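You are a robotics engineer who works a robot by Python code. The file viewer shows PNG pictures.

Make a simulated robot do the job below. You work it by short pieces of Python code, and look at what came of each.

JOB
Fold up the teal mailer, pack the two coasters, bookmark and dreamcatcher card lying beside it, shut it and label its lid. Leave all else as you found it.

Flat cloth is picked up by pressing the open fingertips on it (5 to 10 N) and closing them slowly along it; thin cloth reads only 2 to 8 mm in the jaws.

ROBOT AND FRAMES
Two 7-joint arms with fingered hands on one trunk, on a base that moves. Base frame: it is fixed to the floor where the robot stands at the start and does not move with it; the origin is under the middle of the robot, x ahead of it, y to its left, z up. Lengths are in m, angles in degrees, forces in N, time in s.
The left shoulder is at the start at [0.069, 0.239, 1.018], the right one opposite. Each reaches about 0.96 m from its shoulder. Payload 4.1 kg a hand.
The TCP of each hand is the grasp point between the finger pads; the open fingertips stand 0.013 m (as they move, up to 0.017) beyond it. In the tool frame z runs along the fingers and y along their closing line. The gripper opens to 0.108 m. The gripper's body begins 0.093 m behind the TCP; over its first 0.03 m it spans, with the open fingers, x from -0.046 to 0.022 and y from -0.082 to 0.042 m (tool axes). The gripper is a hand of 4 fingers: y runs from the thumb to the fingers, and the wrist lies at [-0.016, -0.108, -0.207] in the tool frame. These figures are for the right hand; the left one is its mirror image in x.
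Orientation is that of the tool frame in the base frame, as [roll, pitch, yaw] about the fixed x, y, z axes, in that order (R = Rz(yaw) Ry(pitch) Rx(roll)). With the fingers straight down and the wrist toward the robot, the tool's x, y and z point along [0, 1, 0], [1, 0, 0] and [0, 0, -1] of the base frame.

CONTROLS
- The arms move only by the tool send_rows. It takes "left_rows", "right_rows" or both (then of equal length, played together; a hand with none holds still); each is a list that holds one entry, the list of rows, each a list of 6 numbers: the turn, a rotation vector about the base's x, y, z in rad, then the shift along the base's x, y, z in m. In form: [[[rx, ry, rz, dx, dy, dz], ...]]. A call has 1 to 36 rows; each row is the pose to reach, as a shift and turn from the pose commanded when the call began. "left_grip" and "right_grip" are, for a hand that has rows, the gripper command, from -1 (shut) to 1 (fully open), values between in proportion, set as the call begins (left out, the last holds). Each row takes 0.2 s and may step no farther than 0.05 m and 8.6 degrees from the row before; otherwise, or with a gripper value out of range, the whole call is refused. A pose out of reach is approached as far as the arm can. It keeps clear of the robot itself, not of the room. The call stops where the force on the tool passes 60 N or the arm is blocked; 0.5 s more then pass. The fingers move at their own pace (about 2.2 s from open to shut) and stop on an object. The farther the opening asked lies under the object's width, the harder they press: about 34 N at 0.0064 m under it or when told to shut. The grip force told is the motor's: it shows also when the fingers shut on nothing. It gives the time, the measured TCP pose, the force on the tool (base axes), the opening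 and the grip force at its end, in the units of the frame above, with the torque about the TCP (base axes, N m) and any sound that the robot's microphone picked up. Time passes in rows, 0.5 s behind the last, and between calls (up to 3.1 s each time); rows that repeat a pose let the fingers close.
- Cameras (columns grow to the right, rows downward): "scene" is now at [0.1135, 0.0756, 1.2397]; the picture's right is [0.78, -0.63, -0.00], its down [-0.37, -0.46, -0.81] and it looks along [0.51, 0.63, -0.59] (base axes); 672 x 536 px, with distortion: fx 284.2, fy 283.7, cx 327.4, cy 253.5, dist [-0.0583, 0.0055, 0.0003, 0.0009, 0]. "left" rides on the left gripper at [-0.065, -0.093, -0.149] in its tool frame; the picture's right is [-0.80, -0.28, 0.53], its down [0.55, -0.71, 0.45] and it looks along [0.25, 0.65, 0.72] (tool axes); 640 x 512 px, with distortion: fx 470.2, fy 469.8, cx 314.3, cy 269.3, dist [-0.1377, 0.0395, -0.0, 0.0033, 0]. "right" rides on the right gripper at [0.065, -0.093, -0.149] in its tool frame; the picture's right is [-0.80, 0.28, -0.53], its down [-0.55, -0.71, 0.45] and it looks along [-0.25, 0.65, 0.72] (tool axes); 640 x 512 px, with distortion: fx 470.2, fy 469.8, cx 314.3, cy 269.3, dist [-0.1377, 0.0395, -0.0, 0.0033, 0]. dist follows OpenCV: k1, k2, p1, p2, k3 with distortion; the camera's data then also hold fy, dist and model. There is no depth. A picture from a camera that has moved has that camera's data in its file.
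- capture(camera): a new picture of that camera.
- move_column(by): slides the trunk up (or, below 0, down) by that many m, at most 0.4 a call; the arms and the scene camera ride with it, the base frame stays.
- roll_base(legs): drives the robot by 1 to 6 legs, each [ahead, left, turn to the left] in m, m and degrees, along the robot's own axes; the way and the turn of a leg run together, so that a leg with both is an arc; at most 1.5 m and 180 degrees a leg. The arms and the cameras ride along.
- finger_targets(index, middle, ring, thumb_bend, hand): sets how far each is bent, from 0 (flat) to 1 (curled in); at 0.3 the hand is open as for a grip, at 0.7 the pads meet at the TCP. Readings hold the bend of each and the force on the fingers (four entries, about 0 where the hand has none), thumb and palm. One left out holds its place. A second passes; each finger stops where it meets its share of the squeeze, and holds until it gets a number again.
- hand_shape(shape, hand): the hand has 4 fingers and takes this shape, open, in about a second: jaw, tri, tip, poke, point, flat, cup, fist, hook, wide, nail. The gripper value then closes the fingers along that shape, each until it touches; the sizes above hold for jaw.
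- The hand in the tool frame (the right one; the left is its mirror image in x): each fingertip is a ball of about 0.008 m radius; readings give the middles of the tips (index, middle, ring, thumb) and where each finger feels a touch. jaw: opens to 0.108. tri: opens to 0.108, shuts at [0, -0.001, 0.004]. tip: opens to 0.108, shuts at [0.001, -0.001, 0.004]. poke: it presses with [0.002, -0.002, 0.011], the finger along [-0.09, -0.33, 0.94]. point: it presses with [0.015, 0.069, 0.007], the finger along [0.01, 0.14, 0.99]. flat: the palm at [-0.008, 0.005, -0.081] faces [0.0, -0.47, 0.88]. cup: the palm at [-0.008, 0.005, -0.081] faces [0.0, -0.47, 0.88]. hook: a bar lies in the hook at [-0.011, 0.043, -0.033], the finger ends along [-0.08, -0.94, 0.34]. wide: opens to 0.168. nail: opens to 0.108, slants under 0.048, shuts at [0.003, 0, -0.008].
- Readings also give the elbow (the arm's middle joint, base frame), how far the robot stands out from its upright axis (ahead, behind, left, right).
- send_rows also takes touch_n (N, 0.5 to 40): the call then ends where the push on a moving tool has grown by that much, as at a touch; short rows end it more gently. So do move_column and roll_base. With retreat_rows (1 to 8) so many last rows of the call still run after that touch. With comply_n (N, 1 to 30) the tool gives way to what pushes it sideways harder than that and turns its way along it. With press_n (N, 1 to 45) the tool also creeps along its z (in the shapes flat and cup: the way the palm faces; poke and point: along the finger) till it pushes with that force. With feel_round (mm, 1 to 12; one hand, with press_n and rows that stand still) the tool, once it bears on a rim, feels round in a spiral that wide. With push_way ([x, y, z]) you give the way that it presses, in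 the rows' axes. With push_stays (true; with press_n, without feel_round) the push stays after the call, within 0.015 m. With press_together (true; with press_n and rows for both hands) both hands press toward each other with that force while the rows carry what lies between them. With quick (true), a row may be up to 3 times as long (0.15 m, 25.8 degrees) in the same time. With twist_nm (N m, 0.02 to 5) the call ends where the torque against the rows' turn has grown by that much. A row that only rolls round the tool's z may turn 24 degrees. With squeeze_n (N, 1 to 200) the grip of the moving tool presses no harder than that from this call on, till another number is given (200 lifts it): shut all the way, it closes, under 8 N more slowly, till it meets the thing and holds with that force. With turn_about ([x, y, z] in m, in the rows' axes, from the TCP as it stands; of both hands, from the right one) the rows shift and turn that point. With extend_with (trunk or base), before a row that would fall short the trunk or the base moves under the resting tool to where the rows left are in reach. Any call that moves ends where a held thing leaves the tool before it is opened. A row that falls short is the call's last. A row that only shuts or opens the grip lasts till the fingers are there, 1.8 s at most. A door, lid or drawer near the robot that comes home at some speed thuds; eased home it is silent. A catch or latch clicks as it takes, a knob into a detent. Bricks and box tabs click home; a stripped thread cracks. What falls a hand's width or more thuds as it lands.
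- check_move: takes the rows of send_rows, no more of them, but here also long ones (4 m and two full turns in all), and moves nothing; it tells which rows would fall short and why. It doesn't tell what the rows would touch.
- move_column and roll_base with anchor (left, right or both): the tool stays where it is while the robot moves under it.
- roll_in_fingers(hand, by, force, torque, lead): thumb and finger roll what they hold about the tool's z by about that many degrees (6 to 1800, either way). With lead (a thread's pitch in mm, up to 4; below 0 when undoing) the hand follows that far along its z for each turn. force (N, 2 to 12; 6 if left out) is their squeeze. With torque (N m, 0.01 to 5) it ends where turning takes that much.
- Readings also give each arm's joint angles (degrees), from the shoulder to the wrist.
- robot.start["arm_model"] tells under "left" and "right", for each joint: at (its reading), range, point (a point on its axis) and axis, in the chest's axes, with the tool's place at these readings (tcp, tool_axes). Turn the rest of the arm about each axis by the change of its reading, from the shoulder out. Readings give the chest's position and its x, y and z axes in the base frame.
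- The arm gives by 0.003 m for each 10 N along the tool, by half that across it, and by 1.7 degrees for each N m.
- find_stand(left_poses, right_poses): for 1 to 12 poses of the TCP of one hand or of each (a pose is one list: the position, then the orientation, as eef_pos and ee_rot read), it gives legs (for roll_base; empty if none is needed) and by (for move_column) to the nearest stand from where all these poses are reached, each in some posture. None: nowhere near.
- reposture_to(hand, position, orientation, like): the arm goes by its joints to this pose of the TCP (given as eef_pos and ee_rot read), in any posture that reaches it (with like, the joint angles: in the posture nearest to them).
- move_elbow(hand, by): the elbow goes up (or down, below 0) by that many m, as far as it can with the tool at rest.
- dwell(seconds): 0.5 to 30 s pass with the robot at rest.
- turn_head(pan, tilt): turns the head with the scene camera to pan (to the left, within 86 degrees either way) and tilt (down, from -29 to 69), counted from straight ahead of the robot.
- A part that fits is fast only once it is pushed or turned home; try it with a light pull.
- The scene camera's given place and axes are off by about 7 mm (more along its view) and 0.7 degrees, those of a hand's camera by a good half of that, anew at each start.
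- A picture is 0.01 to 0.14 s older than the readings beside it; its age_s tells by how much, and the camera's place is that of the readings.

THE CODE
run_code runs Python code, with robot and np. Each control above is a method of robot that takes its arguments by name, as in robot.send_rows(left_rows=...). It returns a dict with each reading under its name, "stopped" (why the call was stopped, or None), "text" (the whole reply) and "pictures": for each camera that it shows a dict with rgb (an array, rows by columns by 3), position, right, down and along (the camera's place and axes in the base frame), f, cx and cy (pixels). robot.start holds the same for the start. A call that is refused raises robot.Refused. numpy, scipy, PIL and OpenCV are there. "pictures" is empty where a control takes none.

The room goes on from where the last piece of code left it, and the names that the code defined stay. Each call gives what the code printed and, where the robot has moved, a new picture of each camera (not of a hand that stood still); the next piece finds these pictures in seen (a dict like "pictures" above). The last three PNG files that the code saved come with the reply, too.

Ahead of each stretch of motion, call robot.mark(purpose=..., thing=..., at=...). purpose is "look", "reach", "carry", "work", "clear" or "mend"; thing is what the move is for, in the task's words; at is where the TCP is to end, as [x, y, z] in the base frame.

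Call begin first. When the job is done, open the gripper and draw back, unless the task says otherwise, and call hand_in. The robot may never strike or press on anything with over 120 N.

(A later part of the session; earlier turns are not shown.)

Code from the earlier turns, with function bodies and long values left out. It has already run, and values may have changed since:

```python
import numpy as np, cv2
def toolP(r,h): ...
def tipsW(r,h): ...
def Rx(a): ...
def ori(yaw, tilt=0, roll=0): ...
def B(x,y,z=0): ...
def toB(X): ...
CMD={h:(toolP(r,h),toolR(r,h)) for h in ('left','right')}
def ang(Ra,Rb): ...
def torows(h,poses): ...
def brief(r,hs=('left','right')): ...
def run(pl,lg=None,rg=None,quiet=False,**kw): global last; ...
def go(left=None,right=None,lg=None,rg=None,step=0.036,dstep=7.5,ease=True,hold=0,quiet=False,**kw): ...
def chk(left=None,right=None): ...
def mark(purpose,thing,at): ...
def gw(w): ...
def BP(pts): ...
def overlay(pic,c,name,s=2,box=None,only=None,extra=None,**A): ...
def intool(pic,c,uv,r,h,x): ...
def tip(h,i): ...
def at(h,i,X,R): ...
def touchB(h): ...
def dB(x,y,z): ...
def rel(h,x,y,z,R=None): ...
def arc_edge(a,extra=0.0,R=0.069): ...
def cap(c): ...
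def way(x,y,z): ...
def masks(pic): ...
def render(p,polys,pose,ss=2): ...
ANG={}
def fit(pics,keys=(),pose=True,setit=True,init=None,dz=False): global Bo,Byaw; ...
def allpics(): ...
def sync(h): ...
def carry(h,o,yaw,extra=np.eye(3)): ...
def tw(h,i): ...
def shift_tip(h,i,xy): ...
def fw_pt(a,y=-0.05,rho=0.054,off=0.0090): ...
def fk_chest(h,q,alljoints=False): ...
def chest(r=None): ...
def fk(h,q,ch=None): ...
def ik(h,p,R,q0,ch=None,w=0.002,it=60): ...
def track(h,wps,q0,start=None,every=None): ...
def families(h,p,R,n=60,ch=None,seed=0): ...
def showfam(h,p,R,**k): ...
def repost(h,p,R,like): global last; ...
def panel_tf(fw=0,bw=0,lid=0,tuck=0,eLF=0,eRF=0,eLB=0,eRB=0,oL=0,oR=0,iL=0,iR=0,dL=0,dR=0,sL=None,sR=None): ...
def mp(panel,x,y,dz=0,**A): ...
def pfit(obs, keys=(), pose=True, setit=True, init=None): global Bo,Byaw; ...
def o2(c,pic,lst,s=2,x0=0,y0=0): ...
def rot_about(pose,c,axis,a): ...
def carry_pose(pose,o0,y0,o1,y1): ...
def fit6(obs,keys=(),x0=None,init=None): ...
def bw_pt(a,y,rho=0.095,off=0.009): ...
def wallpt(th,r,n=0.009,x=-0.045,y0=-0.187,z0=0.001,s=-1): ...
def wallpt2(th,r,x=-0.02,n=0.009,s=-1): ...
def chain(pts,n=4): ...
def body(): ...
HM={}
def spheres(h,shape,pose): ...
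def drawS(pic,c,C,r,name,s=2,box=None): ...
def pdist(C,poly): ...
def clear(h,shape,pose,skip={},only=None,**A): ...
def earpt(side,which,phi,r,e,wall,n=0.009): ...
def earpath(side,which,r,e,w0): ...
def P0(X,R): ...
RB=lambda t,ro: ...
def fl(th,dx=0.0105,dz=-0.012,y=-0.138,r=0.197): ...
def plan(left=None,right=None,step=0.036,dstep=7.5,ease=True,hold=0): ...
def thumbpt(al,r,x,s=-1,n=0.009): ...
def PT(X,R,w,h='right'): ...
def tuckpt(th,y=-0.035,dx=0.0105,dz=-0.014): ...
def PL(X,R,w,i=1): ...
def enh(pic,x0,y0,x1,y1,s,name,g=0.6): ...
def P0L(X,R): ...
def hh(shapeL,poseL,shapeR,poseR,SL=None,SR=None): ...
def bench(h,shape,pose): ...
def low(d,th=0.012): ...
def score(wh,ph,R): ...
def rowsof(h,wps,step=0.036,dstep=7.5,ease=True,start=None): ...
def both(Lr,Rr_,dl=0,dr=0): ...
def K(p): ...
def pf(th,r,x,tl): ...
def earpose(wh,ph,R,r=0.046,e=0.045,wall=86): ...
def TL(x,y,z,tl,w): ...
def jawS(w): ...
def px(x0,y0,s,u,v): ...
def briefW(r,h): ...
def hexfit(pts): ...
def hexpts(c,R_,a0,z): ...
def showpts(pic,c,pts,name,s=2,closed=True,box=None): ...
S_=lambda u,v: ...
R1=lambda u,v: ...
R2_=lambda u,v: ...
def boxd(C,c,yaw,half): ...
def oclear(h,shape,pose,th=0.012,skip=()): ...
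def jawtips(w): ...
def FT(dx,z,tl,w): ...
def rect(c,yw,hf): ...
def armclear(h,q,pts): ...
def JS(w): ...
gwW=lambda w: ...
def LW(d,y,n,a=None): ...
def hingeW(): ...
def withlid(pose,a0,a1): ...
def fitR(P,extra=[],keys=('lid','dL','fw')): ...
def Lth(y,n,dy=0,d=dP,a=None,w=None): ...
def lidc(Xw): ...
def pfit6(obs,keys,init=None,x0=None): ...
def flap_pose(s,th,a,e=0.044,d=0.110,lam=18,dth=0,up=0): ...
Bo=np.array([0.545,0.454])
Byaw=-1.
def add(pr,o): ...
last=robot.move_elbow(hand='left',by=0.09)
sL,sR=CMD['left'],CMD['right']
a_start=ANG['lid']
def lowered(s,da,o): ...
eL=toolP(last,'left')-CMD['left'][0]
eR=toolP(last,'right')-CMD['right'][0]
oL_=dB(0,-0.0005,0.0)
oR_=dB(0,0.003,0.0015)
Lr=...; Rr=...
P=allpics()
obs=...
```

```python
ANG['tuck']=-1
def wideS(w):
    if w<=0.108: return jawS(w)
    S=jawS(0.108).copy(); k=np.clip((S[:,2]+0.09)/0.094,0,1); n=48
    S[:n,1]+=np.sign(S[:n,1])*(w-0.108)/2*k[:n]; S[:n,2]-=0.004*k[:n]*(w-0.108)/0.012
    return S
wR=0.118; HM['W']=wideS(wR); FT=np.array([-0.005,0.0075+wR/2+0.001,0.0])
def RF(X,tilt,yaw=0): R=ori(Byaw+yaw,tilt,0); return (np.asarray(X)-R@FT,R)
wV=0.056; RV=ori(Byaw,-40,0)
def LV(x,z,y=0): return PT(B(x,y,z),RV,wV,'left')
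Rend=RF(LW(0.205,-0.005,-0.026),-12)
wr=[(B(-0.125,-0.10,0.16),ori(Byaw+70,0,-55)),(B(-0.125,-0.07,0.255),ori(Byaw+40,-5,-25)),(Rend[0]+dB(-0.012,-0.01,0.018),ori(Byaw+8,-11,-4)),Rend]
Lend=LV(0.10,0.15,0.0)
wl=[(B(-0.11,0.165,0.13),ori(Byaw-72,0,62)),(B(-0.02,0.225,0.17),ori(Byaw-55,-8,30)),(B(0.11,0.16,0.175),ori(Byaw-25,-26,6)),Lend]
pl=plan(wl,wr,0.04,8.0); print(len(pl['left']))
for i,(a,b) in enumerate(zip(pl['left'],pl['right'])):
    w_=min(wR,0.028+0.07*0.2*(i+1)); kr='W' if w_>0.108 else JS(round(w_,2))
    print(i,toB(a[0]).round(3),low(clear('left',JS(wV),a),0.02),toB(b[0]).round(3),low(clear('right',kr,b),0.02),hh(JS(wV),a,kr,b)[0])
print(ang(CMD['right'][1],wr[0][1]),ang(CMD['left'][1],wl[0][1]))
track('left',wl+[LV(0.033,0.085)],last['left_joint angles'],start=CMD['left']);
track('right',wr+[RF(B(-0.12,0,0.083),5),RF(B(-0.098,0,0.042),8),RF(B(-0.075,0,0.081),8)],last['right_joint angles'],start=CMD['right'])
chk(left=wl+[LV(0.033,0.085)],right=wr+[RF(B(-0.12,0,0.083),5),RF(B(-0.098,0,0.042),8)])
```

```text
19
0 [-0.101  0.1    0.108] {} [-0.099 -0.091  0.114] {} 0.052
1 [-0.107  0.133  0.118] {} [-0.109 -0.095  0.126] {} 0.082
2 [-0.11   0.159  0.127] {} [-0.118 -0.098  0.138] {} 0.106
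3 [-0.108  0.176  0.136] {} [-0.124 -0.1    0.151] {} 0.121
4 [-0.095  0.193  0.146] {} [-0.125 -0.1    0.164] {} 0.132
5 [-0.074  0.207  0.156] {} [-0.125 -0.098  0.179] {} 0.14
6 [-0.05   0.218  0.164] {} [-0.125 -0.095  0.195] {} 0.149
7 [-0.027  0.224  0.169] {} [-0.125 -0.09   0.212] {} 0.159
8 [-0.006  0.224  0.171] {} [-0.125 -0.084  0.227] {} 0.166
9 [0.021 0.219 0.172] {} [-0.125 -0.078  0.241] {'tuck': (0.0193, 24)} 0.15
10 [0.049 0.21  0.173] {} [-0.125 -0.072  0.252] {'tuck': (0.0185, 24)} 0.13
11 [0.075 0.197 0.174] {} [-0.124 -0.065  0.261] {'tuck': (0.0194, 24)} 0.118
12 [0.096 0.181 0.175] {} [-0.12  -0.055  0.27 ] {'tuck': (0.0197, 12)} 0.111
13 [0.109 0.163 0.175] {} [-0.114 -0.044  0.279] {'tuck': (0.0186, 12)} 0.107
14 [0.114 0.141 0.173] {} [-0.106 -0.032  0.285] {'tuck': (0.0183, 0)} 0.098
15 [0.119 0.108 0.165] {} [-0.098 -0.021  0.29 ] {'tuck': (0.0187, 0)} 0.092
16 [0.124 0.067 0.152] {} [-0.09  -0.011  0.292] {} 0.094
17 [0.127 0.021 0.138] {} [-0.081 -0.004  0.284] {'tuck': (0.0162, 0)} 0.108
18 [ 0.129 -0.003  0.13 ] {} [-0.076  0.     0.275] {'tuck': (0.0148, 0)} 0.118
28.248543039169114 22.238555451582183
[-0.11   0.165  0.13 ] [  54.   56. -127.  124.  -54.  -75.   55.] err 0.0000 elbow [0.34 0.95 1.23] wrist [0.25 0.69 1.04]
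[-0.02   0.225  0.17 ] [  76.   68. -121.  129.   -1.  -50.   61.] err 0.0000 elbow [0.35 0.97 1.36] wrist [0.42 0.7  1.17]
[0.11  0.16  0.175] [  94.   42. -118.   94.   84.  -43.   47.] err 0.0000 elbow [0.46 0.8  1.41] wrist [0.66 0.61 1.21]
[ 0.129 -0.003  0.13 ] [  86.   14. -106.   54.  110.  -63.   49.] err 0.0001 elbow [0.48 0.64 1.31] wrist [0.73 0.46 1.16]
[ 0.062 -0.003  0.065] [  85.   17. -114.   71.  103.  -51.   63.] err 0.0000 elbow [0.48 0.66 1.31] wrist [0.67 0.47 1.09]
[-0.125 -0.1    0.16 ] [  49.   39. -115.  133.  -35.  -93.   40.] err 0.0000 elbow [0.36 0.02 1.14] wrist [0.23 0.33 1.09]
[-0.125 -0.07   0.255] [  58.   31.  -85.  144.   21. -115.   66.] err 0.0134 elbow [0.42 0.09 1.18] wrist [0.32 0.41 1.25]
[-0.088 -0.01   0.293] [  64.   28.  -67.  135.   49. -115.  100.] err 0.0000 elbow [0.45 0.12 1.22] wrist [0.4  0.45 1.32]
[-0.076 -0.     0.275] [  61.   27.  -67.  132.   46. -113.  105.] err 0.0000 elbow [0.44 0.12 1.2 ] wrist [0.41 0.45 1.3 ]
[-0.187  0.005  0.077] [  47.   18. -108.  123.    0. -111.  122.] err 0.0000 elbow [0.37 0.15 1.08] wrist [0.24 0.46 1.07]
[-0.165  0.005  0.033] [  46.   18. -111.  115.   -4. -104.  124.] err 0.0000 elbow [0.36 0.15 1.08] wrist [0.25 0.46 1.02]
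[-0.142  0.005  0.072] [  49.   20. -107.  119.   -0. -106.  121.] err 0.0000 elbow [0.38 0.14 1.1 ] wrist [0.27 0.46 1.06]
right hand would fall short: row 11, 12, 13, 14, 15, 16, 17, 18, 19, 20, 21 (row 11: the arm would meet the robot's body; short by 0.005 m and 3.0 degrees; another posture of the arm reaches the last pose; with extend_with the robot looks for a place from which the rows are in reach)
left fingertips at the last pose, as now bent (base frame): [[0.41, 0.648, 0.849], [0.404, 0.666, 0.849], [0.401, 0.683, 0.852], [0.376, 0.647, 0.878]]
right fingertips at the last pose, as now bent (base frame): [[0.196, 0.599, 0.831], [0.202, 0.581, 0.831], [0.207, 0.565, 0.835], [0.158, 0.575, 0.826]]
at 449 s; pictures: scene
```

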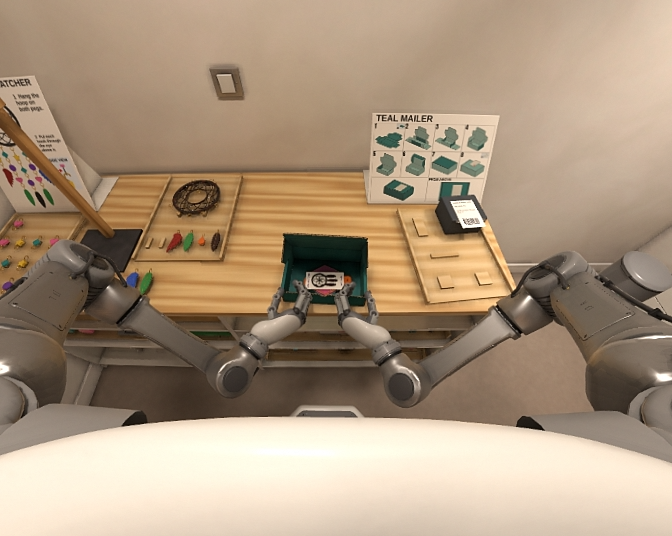

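```python
RT=np.array([-0.028,0.0075+wR/2+0.001,-0.004])   # ring tip
def RF(X,tilt,roll,yaw=0): R=ori(Byaw+yaw,tilt,roll); return (np.asarray(X)-R@RT,R)
yc=-0.025
Rend=RF(LW(0.200,yc,-0.024),-6,34,8)
wr=[(B(-0.115,-0.135,0.16),ori(Byaw+66,0,-48)),(B(-0.11,-0.14,0.25),ori(Byaw+38,-4,-8)),(Rend[0]+dB(-0.008,-0.04,0.02),ori(Byaw+16,-6,24)),Rend]
Lend=LV(0.09,0.14,-0.015)
wl=[(B(-0.11,0.165,0.13),ori(Byaw-72,0,62)),(B(-0.02,0.215,0.165),ori(Byaw-55,-8,30)),(B(0.10,0.15,0.165),ori(Byaw-25,-26,6)),Lend]
pl=plan(wl,wr,0.04,8.0); print(len(pl['left']))
for i,(a,b) in enumerate(zip(pl['left'],pl['right'])):
    w_=min(wR,0.028+0.07*0.2*(i+1)); kr='W' if w_>0.108 else JS(round(w_,2))
    print(i,toB(a[0]).round(3),low(clear('left',JS(wV),a),0.02),toB(b[0]).round(3),low(clear('right',kr,b),0.02),hh(JS(wV),a,kr,b)[0])
fut=[RF(LW(0.193,yc,-0.009,59),0,27,4),RF(B(-0.12,yc,0.083),4,20),RF(B(-0.098,yc,0.042),8,20),RF(B(-0.14,yc,0.11),8,20),RF(B(-0.075,yc,0.081),8,20)]
track('right',wr+fut,last['right_joint angles'],start=CMD['right'])
chk(left=wl+[LV(0.033,0.085,-0.015)],right=wr+fut)
```

```text
19
0 [-0.101  0.101  0.109] {} [-0.097 -0.096  0.113] {} 0.057
1 [-0.107  0.135  0.118] {} [-0.104 -0.109  0.124] {} 0.096
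2 [-0.11   0.16   0.127] {} [-0.109 -0.121  0.135] {} 0.128
3 [-0.107  0.175  0.136] {} [-0.113 -0.13   0.146] {} 0.149
4 [-0.094  0.189  0.145] {} [-0.115 -0.135  0.158] {} 0.162
5 [-0.073  0.201  0.154] {} [-0.115 -0.136  0.171] {} 0.172
6 [-0.049  0.21   0.161] {} [-0.114 -0.137  0.185] {} 0.184
7 [-0.026  0.214  0.165] {} [-0.114 -0.138  0.2  ] {} 0.196
8 [-0.005  0.214  0.165] {} [-0.113 -0.139  0.214] {'tuck': (0.0147, 27)} 0.207
9 [0.02  0.209 0.165] {} [-0.112 -0.14   0.229] {'tuck': (0.0136, 26)} 0.207
10 [0.046 0.199 0.165] {} [-0.111 -0.14   0.242] {'tuck': (0.0155, 14)} 0.191
11 [0.07  0.186 0.165] {} [-0.11  -0.14   0.253] {'tuck': (0.0164, 13)} 0.178
12 [0.089 0.17  0.165] {} [-0.107 -0.131  0.264] {'tuck': (0.0148, 12)} 0.163
13 [0.1   0.152 0.165] {} [-0.102 -0.115  0.275] {'tuck': (0.0148, 12)} 0.145
14 [0.105 0.128 0.162] {} [-0.097 -0.094  0.285] {'tuck': (0.0183, 12)} 0.119
15 [0.109 0.094 0.154] {} [-0.091 -0.071  0.292] {} 0.095
16 [0.114 0.053 0.142] {} [-0.086 -0.049  0.293] {} 0.088
17 [0.117 0.006 0.127] {} [-0.082 -0.026  0.282] {'tuck': (0.016, 24)} 0.095
18 [ 0.119 -0.018  0.12 ] {} [-0.079 -0.013  0.273] {'tuck': (0.0126, 24)} 0.108
[-0.115 -0.135  0.16 ] [  51.   46. -115.  137.  -29.  -89.   46.] err 0.0000 elbow [ 0.36 -0.01  1.18] wrist [0.25 0.3  1.11]
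[-0.11 -0.14  0.25] [   6.  -23.  -19.  140.  -20. -115.  -34.] err 0.0149 elbow [0.14 0.37 1.  ] wrist [0.34 0.29 1.25]
[-0.087 -0.053  0.293] [  23.    9.  -27.  142.   28. -114.   50.] err 0.0000 elbow [0.26 0.17 1.  ] wrist [0.4  0.29 1.29]
[-0.079 -0.013  0.273] [  16.    4.  -29.  138.   19. -103.   54.] err 0.0000 elbow [0.21 0.2  0.98] wrist [0.4  0.31 1.24]
[-0.159 -0.003  0.185] [ -3.   7. -52. 138. -12. -88.  56.] err 0.0000 elbow [0.08 0.19 0.96] wrist [0.29 0.35 1.16]
[-0.187  0.004  0.084] [-13.   8. -59. 123. -31. -71.  63.] err 0.0000 elbow [0.   0.18 0.96] wrist [0.24 0.4  1.07]
[-0.164  0.006  0.039] [-13.   9. -57. 112. -36. -60.  70.] err 0.0000 elbow [0.01 0.18 0.96] wrist [0.25 0.4  1.01]
[-0.206  0.006  0.107] [-17.   8. -62. 125. -39. -70.  64.] err 0.0000 elbow [-0.02  0.19  0.97] wrist [0.21 0.4  1.08]
[-0.141  0.006  0.078] [-10.   7. -55. 117. -32. -66.  65.] err 0.0000 elbow [0.03 0.19 0.96] wrist [0.27 0.4  1.05]
right hand would fall short: row 7, 8, 9, 10, 11, 12, 13, 14, 15 (row 7: the arm would meet the robot's body; short by 0.01 m and 6.0 degrees; another posture of the arm reaches the last pose; with extend_with the robot looks for a place from which the rows are in reach)
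left fingertips at the last pose, as now bent (base frame): [[0.415, 0.634, 0.849], [0.409, 0.652, 0.849], [0.406, 0.669, 0.852], [0.381, 0.633, 0.878]]
right fingertips at the last pose, as now bent (base frame): [[0.218, 0.608, 0.88], [0.224, 0.591, 0.873], [0.229, 0.574, 0.871], [0.179, 0.586, 0.872]]
at 449 s; pictures: scene
```

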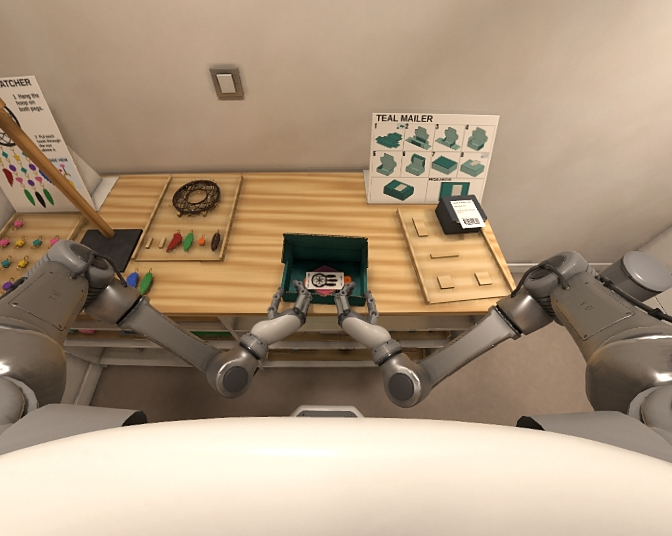

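```python
wR=0.10; KR=JS(wR)
def RTh(X,roll=-8,tilt=16,yaw=106): return PT(X,ori(Byaw+yaw,tilt,roll),wR,'right')
yc=-0.02
Rend=RTh(LW(0.198,yc,-0.022),0)
wr=[RTh(B(-0.105,-0.13,0.125),-45,6,90),RTh(B(-0.10,-0.10,0.18),-15,14,102),RTh(B(-0.065,-0.05,0.275),-2),RTh(B(-0.02,yc,0.282),0),Rend]
pl=plan(wl,wr,0.04,8.0); print(len(pl['left']))
for i,(a,b) in enumerate(zip(pl['left'],pl['right'])):
    w_=min(wR,0.028+0.07*0.2*(i+1)); kr=JS(round(w_,2))
    print(i,toB(a[0]).round(3),low(clear('left',JS(wV),a),0.02),toB(b[0]).round(3),low(clear('right',kr,b),0.02),hh(JS(wV),a,kr,b)[0])
futs=[(RTh(LW(0.196,yc,-0.009,30),0),dict(lid=30)),(RTh(LW(0.193,yc,-0.009,59),-4),dict(lid=59)),(RTh(B(-0.12,yc,0.083)),dict(lid=89)),(RTh(B(-0.098,yc,0.042)),dict(lid=85,tuck=70)),(RTh(B(-0.125,yc,0.11)),dict(lid=60,tuck=40)),(RTh(B(-0.075,yc,0.081)),dict(lid=60,tuck=103))]
for pr,A in futs: print(low(clear('right',KR,pr,**A),0.015),hh(JS(wV),LV(0.033,0.1,-0.015),KR,pr))
fut=[f[0] for f in futs]
track('right',wr+fut,last['right_joint angles'],start=CMD['right'])
chk(left=wl+[LV(0.033,0.085,-0.015)],right=wr+fut)
```

```text
19
0 [-0.101  0.101  0.109] {} [-0.096 -0.088  0.108] {} 0.051
1 [-0.107  0.135  0.118] {} [-0.101 -0.086  0.11 ] {} 0.078
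2 [-0.11   0.16   0.127] {} [-0.105 -0.084  0.112] {} 0.1
3 [-0.107  0.175  0.136] {} [-0.108 -0.082  0.115] {} 0.112
4 [-0.094  0.189  0.145] {} [-0.112 -0.079  0.119] {} 0.122
5 [-0.073  0.201  0.154] {} [-0.114 -0.076  0.124] {} 0.134
6 [-0.049  0.21   0.161] {} [-0.116 -0.072  0.129] {} 0.147
7 [-0.026  0.214  0.165] {} [-0.117 -0.069  0.137] {} 0.16
8 [-0.005  0.214  0.165] {} [-0.118 -0.065  0.148] {} 0.168
9 [0.02  0.209 0.165] {} [-0.12  -0.061  0.161] {} 0.149
10 [0.046 0.199 0.165] {} [-0.121 -0.056  0.176] {} 0.134
11 [0.07  0.186 0.165] {} [-0.121 -0.049  0.193] {} 0.127
12 [0.089 0.17  0.165] {} [-0.118 -0.04   0.218] {} 0.124
13 [0.1   0.152 0.165] {} [-0.109 -0.027  0.252] {} 0.121
14 [0.105 0.128 0.162] {} [-0.097 -0.012  0.281] {} 0.118
15 [0.109 0.094 0.154] {} [-0.081  0.004  0.293] {} 0.115
16 [0.114 0.053 0.142] {} [-0.052  0.025  0.298] {} 0.104
17 [0.117 0.006 0.127] {} [-0.035  0.03   0.289] {} 0.104
18 [ 0.119 -0.018  0.12 ] {} [-0.031  0.03   0.269] {'tuck': (0.0121, 36)} 0.101
{'tuck': (-0.0009, 36)} (0.072, 69, 63)
{'tuck': (-0.0008, 36)} (0.119, 70, 68)
{'tuck': (0.0017, 36)} (0.13, 70, 69)
{'fw': (0.0053, 39), 'tuck': (-0.0012, 36)} (0.11, 70, 69)
{'tuck': (-0.001, 39)} (0.139, 70, 69)
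{'fw': (0.0044, 36), 'tuck': (-0.0053, 36)} (0.087, 70, 69)
[-0.115 -0.074  0.126] [  65.   47. -127.  125.  -43.  -55.   61.] err 0.0000 elbow [0.4  0.   1.25] wrist [0.3  0.27 1.07]
[-0.121 -0.049  0.193] [  74.   57. -113.  121.  -35.   -1.   78.] err 0.0000 elbow [ 0.4  -0.03  1.33] wrist [0.42 0.26 1.17]
[-0.086 -0.     0.292] [  88.   53. -109.  113.  -20.   20.   87.] err 0.0000 elbow [0.43 0.01 1.4 ] wrist [0.51 0.31 1.26]
[-0.041  0.03   0.299] [  89.   47. -107.  102.  -15.   27.   88.] err 0.0000 elbow [0.45 0.05 1.4 ] wrist [0.57 0.34 1.27]
[-0.031  0.03   0.269] [  86.   45. -107.   98.  -15.   28.   85.] err 0.0000 elbow [0.45 0.05 1.37] wrist [0.58 0.34 1.24]
[-0.041  0.03   0.261] [  85.   45. -107.  100.  -16.   26.   85.] err 0.0000 elbow [0.45 0.05 1.37] wrist [0.57 0.34 1.23]
[-0.111  0.029  0.192] [  77.   44. -110.  109.  -24.   10.   82.] err 0.0000 elbow [0.44 0.04 1.32] wrist [0.48 0.34 1.16]
[-0.143  0.029  0.099] [  64.   40. -109.  105.  -30.    4.   74.] err 0.0000 elbow [0.42 0.04 1.23] wrist [0.44 0.34 1.07]
[-0.121  0.029  0.058] [  59.   38. -106.   96.  -30.    9.   70.] err 0.0000 elbow [0.41 0.05 1.19] wrist [0.46 0.34 1.03]
[-0.148  0.029  0.126] [  68.   41. -111.  109.  -30.    2.   77.] err 0.0000 elbow [0.43 0.04 1.25] wrist [0.44 0.34 1.1 ]
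[-0.098  0.029  0.097] [  64.   40. -106.   98.  -28.   11.   73.] err 0.0000 elbow [0.42 0.05 1.23] wrist [0.48 0.33 1.07]
every row is in reach
left fingertips at the last pose, as now bent (base frame): [[0.415, 0.634, 0.849], [0.409, 0.652, 0.849], [0.406, 0.669, 0.852], [0.381, 0.633, 0.878]]
right fingertips at the last pose, as now bent (base frame): [[0.212, 0.641, 0.897], [0.228, 0.652, 0.9], [0.242, 0.661, 0.906], [0.246, 0.613, 0.888]]
at 449 s; pictures: scene
```

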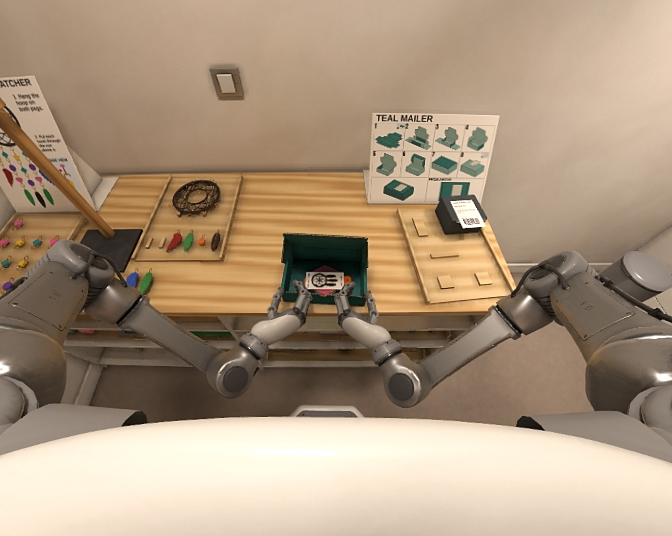

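```python
mark('reach','teal mailer (tuck flap)',Rend[0])
r=run(pl,lg=gw(wV),rg=gwW(wR))
P=allpics()
overlay(P['scene'],'scene','s.png',6,(235,160,425,335),**ANG)
overlay(P['right'],'right','r.png',2,None,**ANG)
overlay(P['left'],'left','l.png',2,None,**ANG)
print([lidc(t).tolist() for t in tipsW(last,'right')], last['right_fingertips'])
```

```text
t 453.9 stopped: None
left B [ 0.1175 -0.0196  0.1217] F_B [-0.3 -0.2  0.6] w 0.0536 gf 0.1 ff [0.1, 0.0, 0.0, 0.0, 0.1, 0.0] err [-1.4 -1.4  1.7] 0.4
   tipsB [[0.1416, -0.0293, 0.0969], [0.1429, -0.0102, 0.0948], [0.1444, 0.0075, 0.0982], [0.0884, -0.0165, 0.1422]] q [84.1, 14.4, -101.7, 58.0, 103.0, -64.0, 53.7]
right B [-0.033   0.0268  0.2687] F_B [0.1 1.1 0.6] w 0.1007 gf 0.1 ff [0.0, 0.0, 0.0, 0.0, 0.0, 0.0] err [-2.2 -2.8 -0.7] 0.2
   tipsB [[-0.0568, 0.0773, 0.2806], [-0.0397, 0.0844, 0.2809], [-0.0226, 0.0889, 0.2835], [-0.0112, -0.0233, 0.2502]] q [86.6, 46.1, -107.9, 100.1, -15.4, 26.6, 84.6]
  * left joints allow a turn about the tool's z of [50.0, -10.0]
  * right joints allow a turn about the tool's z of [140.0, -20.0]
  * stops so far 2, the hardest at 64 N
[[0.2463, 0.0773, 0.0035], [0.2377, 0.0844, -0.0113], [0.231, 0.0889, -0.0273], [0.1966, -0.0233, -0.0198]] [[0.0089, 0.0562, 0.0035], [-0.0095, 0.0583, 0.0038], [-0.0272, 0.0586, 0.0013], [-0.0071, -0.0572, 0.0031]]
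at 454 s; pictures: scene, right, left, s.png, r.png, l.png
```

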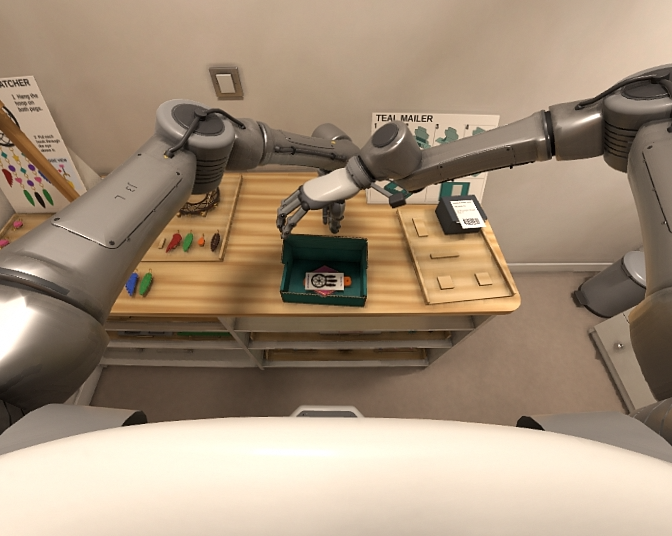

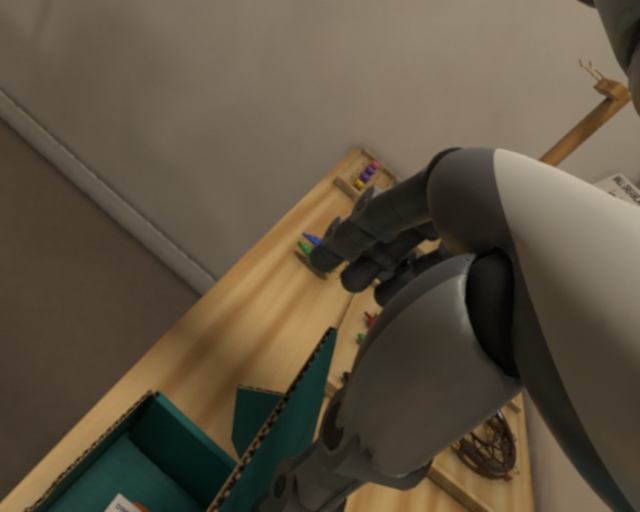

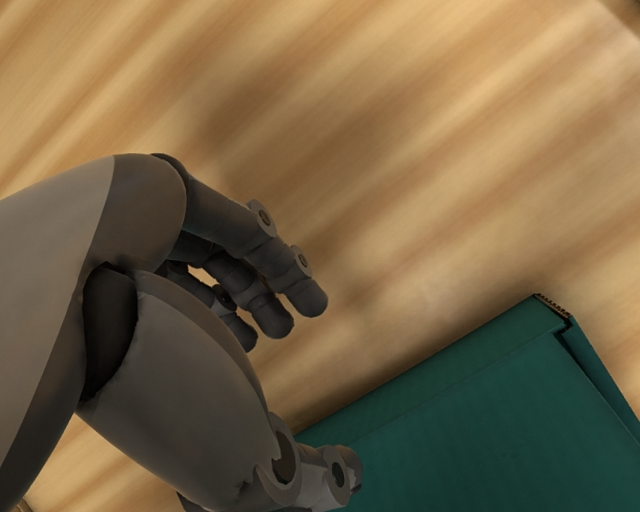

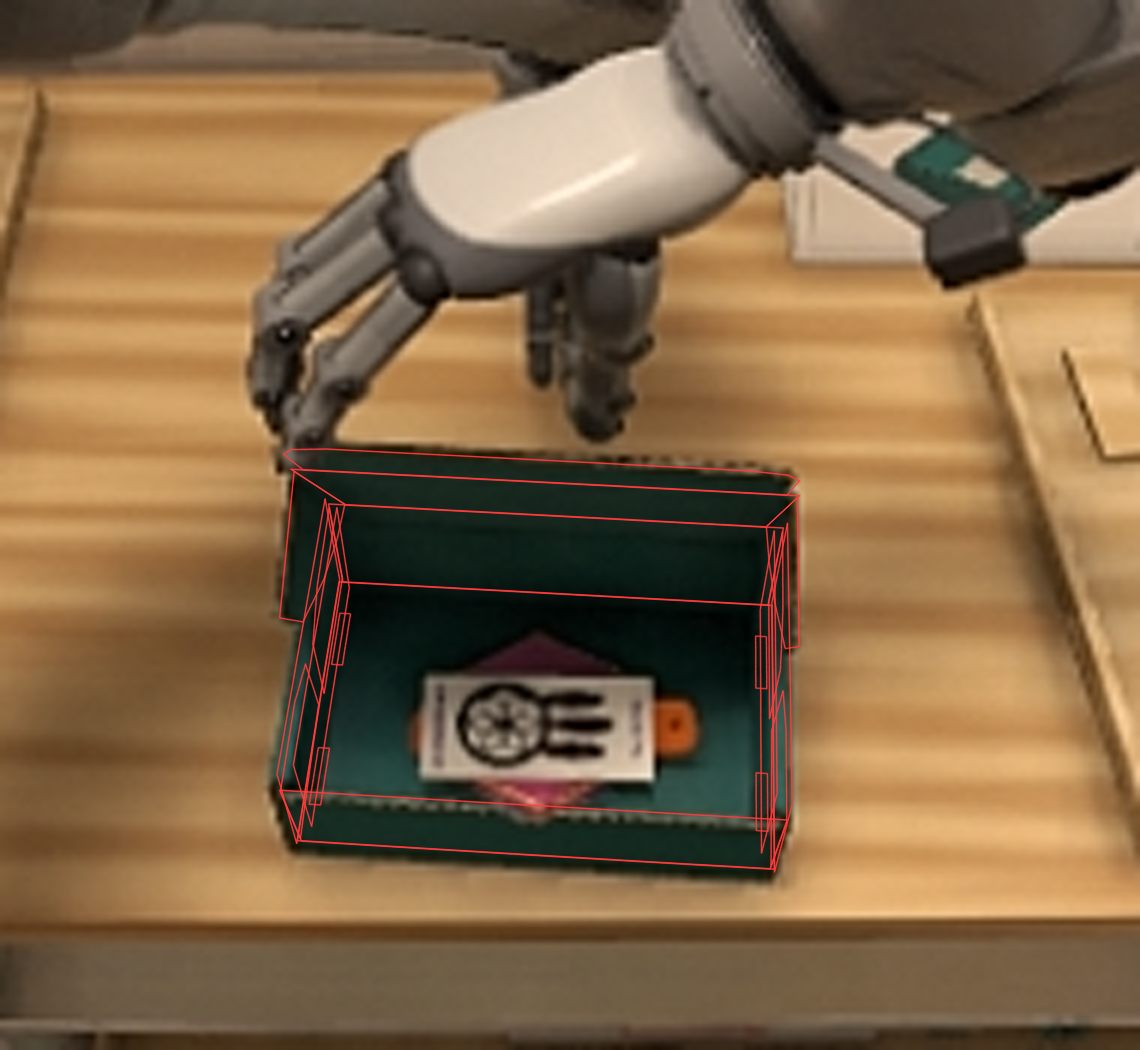

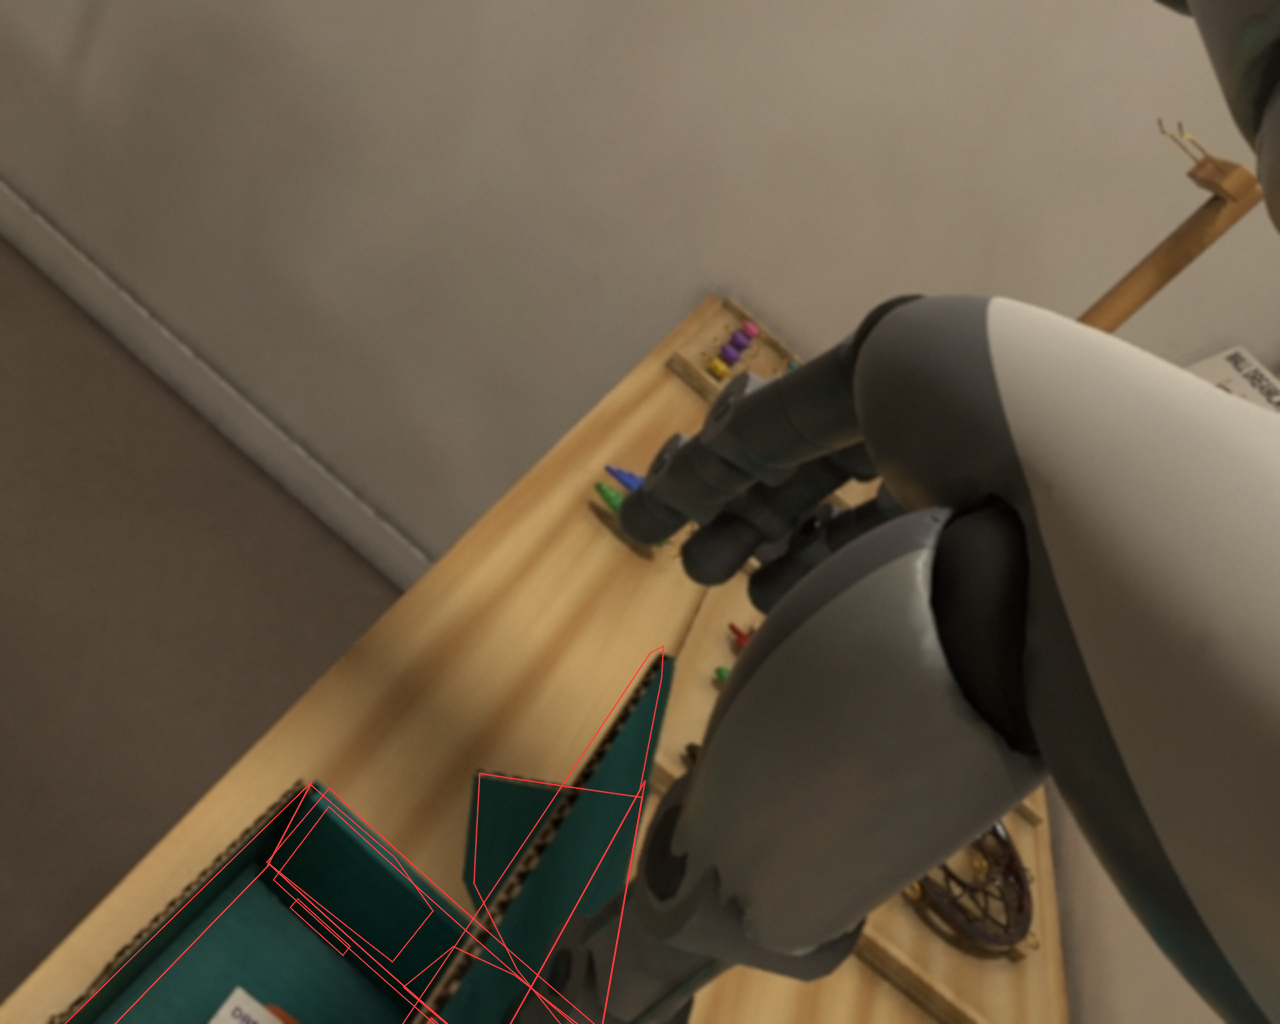

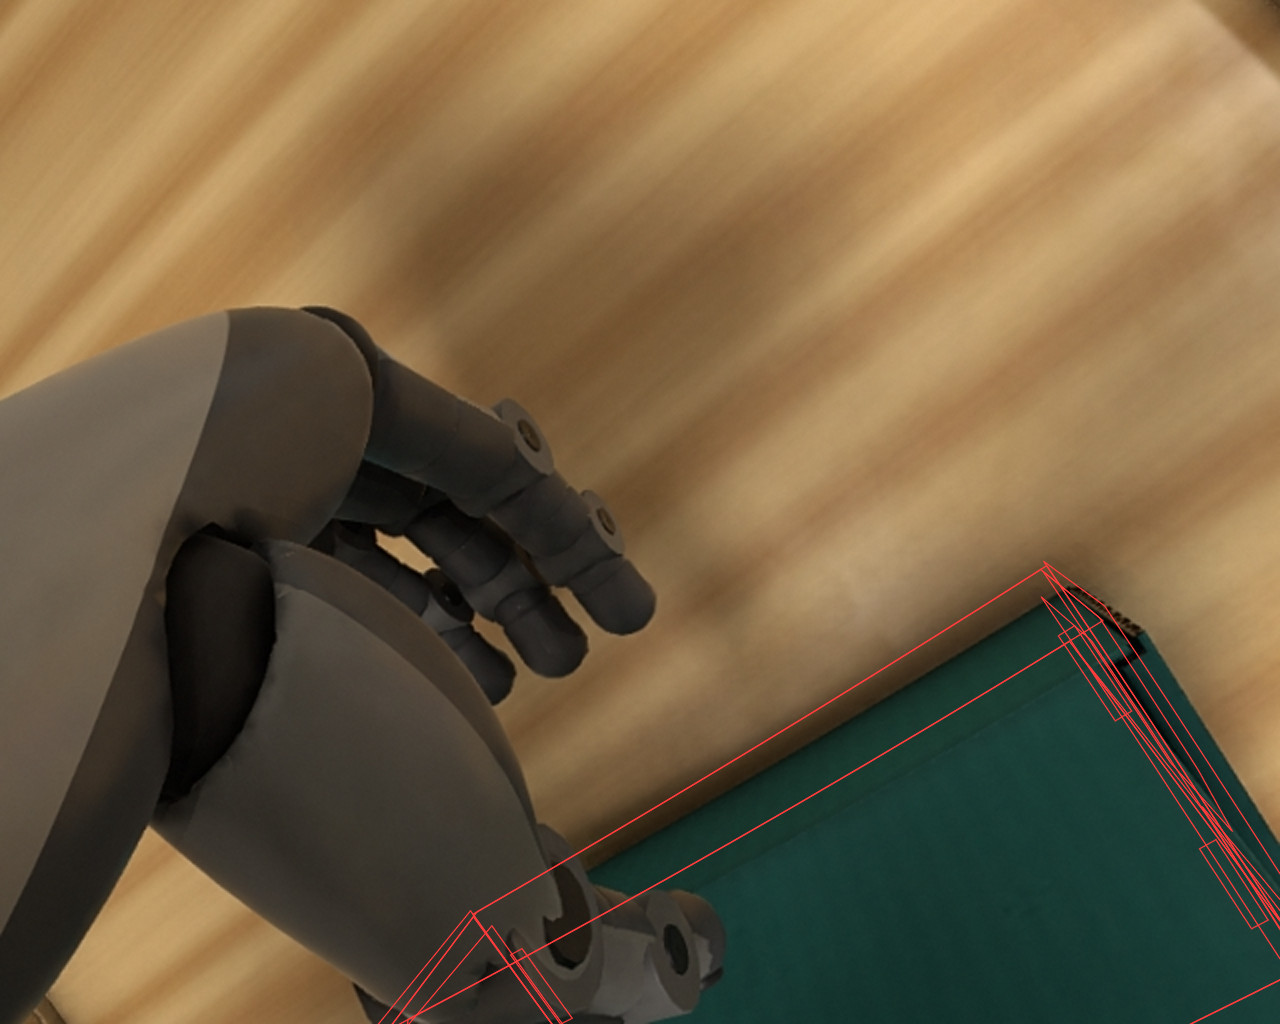

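```python
obs=o2('scene',P['scene'],[('base',(-0.0755,0.114,-0.001),(292,852)),('base',(-0.0755,-0.114,-0.001),(778,880)),('fw',(-0.1435,-0.111),(790,827)),('fw',(-0.1435,0.111),(273,793)),('tuck',((0.353,-0.07),(0.353,0.07)),(400,447)),('tuck',((0.353,-0.07),(0.353,0.07)),(700,465))],6,235,160)
obs+=o2('left',P['left'],[('base',(0.076,-0.114,-0.001),(1072,587)),('base',((0.076,-0.1,-0.001),(0.076,0.1,-0.001)),(620,858)),('lid',(0.1445,-0.1025),(1113,668)),('lid',((0.1445,-0.1),(0.1445,0.1)),(800,832)),('lid',((0.15,-0.1025),(0.28,-0.1025)),(1270,885))])
obs+=o2('right',P['right'],[('fw',(-0.1435,0.111),(302,783)),('base',(-0.0735,0.1045,0.001),(257,866)),('dL',(0.263,0.1625),(475,773)),('tuck',((0.353,-0.07),(0.353,0.07)),(520,880))])
pfit(obs,keys=('lid','bw','fw','dL'))
print(ANG['lid']+ANG['bw']-90, toB(hingeW()))
a0=ANG['lid']; offR=dB(0.002,0.002,0.0005)
wps=[add(RTh(LW(0.195,yc,-0.009,a),-3*i/3),offR) for i,a in enumerate((a0+2,a0+10,a0+18,a0+25))]
mark('work','teal mailer (lid)',RTh(B(-0.098,yc,0.042))[0])
r=go(right=wps,step=0.014)
print(touchB('right'))
P=allpics()
A=dict(ANG); A.update(lid=a0+23,dL=88,dR=88)
overlay(P['scene'],'scene','s.png',6,(235,160,425,335),**A)
overlay(P['right'],'right','r.png',2,None,**A)
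overlay(P['left'],'left','l.png',2,None,**A)
```

```text
pfit [ 0.5443  0.4577 -4.1428] {'lid': (28.6, 0.9), 'bw': (90.0, 0.7), 'fw': (86.7, 0.8), 'dL': (89.0, 1.4)} res [-0.3  0.6 -0.   0.7  3.3 -0.2  0.8  1.2  0.2 -1.3 -0.1 -0.7  1.5  1.  -1.3 -0.8  0.4  3.5  1.5 -1.6 -0.4 -0.9  0.2  3.1 -0.5 -0.4 -2.8  1.9  1.1  0.   0.2
  0.2 -1.4]
28.557743469189546 [0.0746 0.     0.0715]
t 456.7 stopped: None
right B [-0.0972  0.0287  0.2114] F_B [ 1.1 -1.1  1.4] w 0.0989 gf 0.1 ff [0.0, 0.0, 0.0, 0.0, 1.5, 0.0] err [-0.7 -2.8 -0.2] 0.5
   tipsB [[-0.1217, 0.079, 0.2226], [-0.1046, 0.0861, 0.2238], [-0.0876, 0.0906, 0.2272], [-0.0747, -0.0228, 0.1951]] q [80.9, 45.2, -111.0, 111.1, -21.7, 9.9, 83.4]
  * right_touch [None, None, None, [-0.0025, -0.0638, 0.0099]]
  * right joints allow a turn about the tool's z of [150.0, -60.0]
  * stops so far 2, the hardest at 64 N
[None, None, None, [-0.0772, -0.0268, 0.185]]
at 457 s; pictures: scene, right, s.png, r.png, l.png
```

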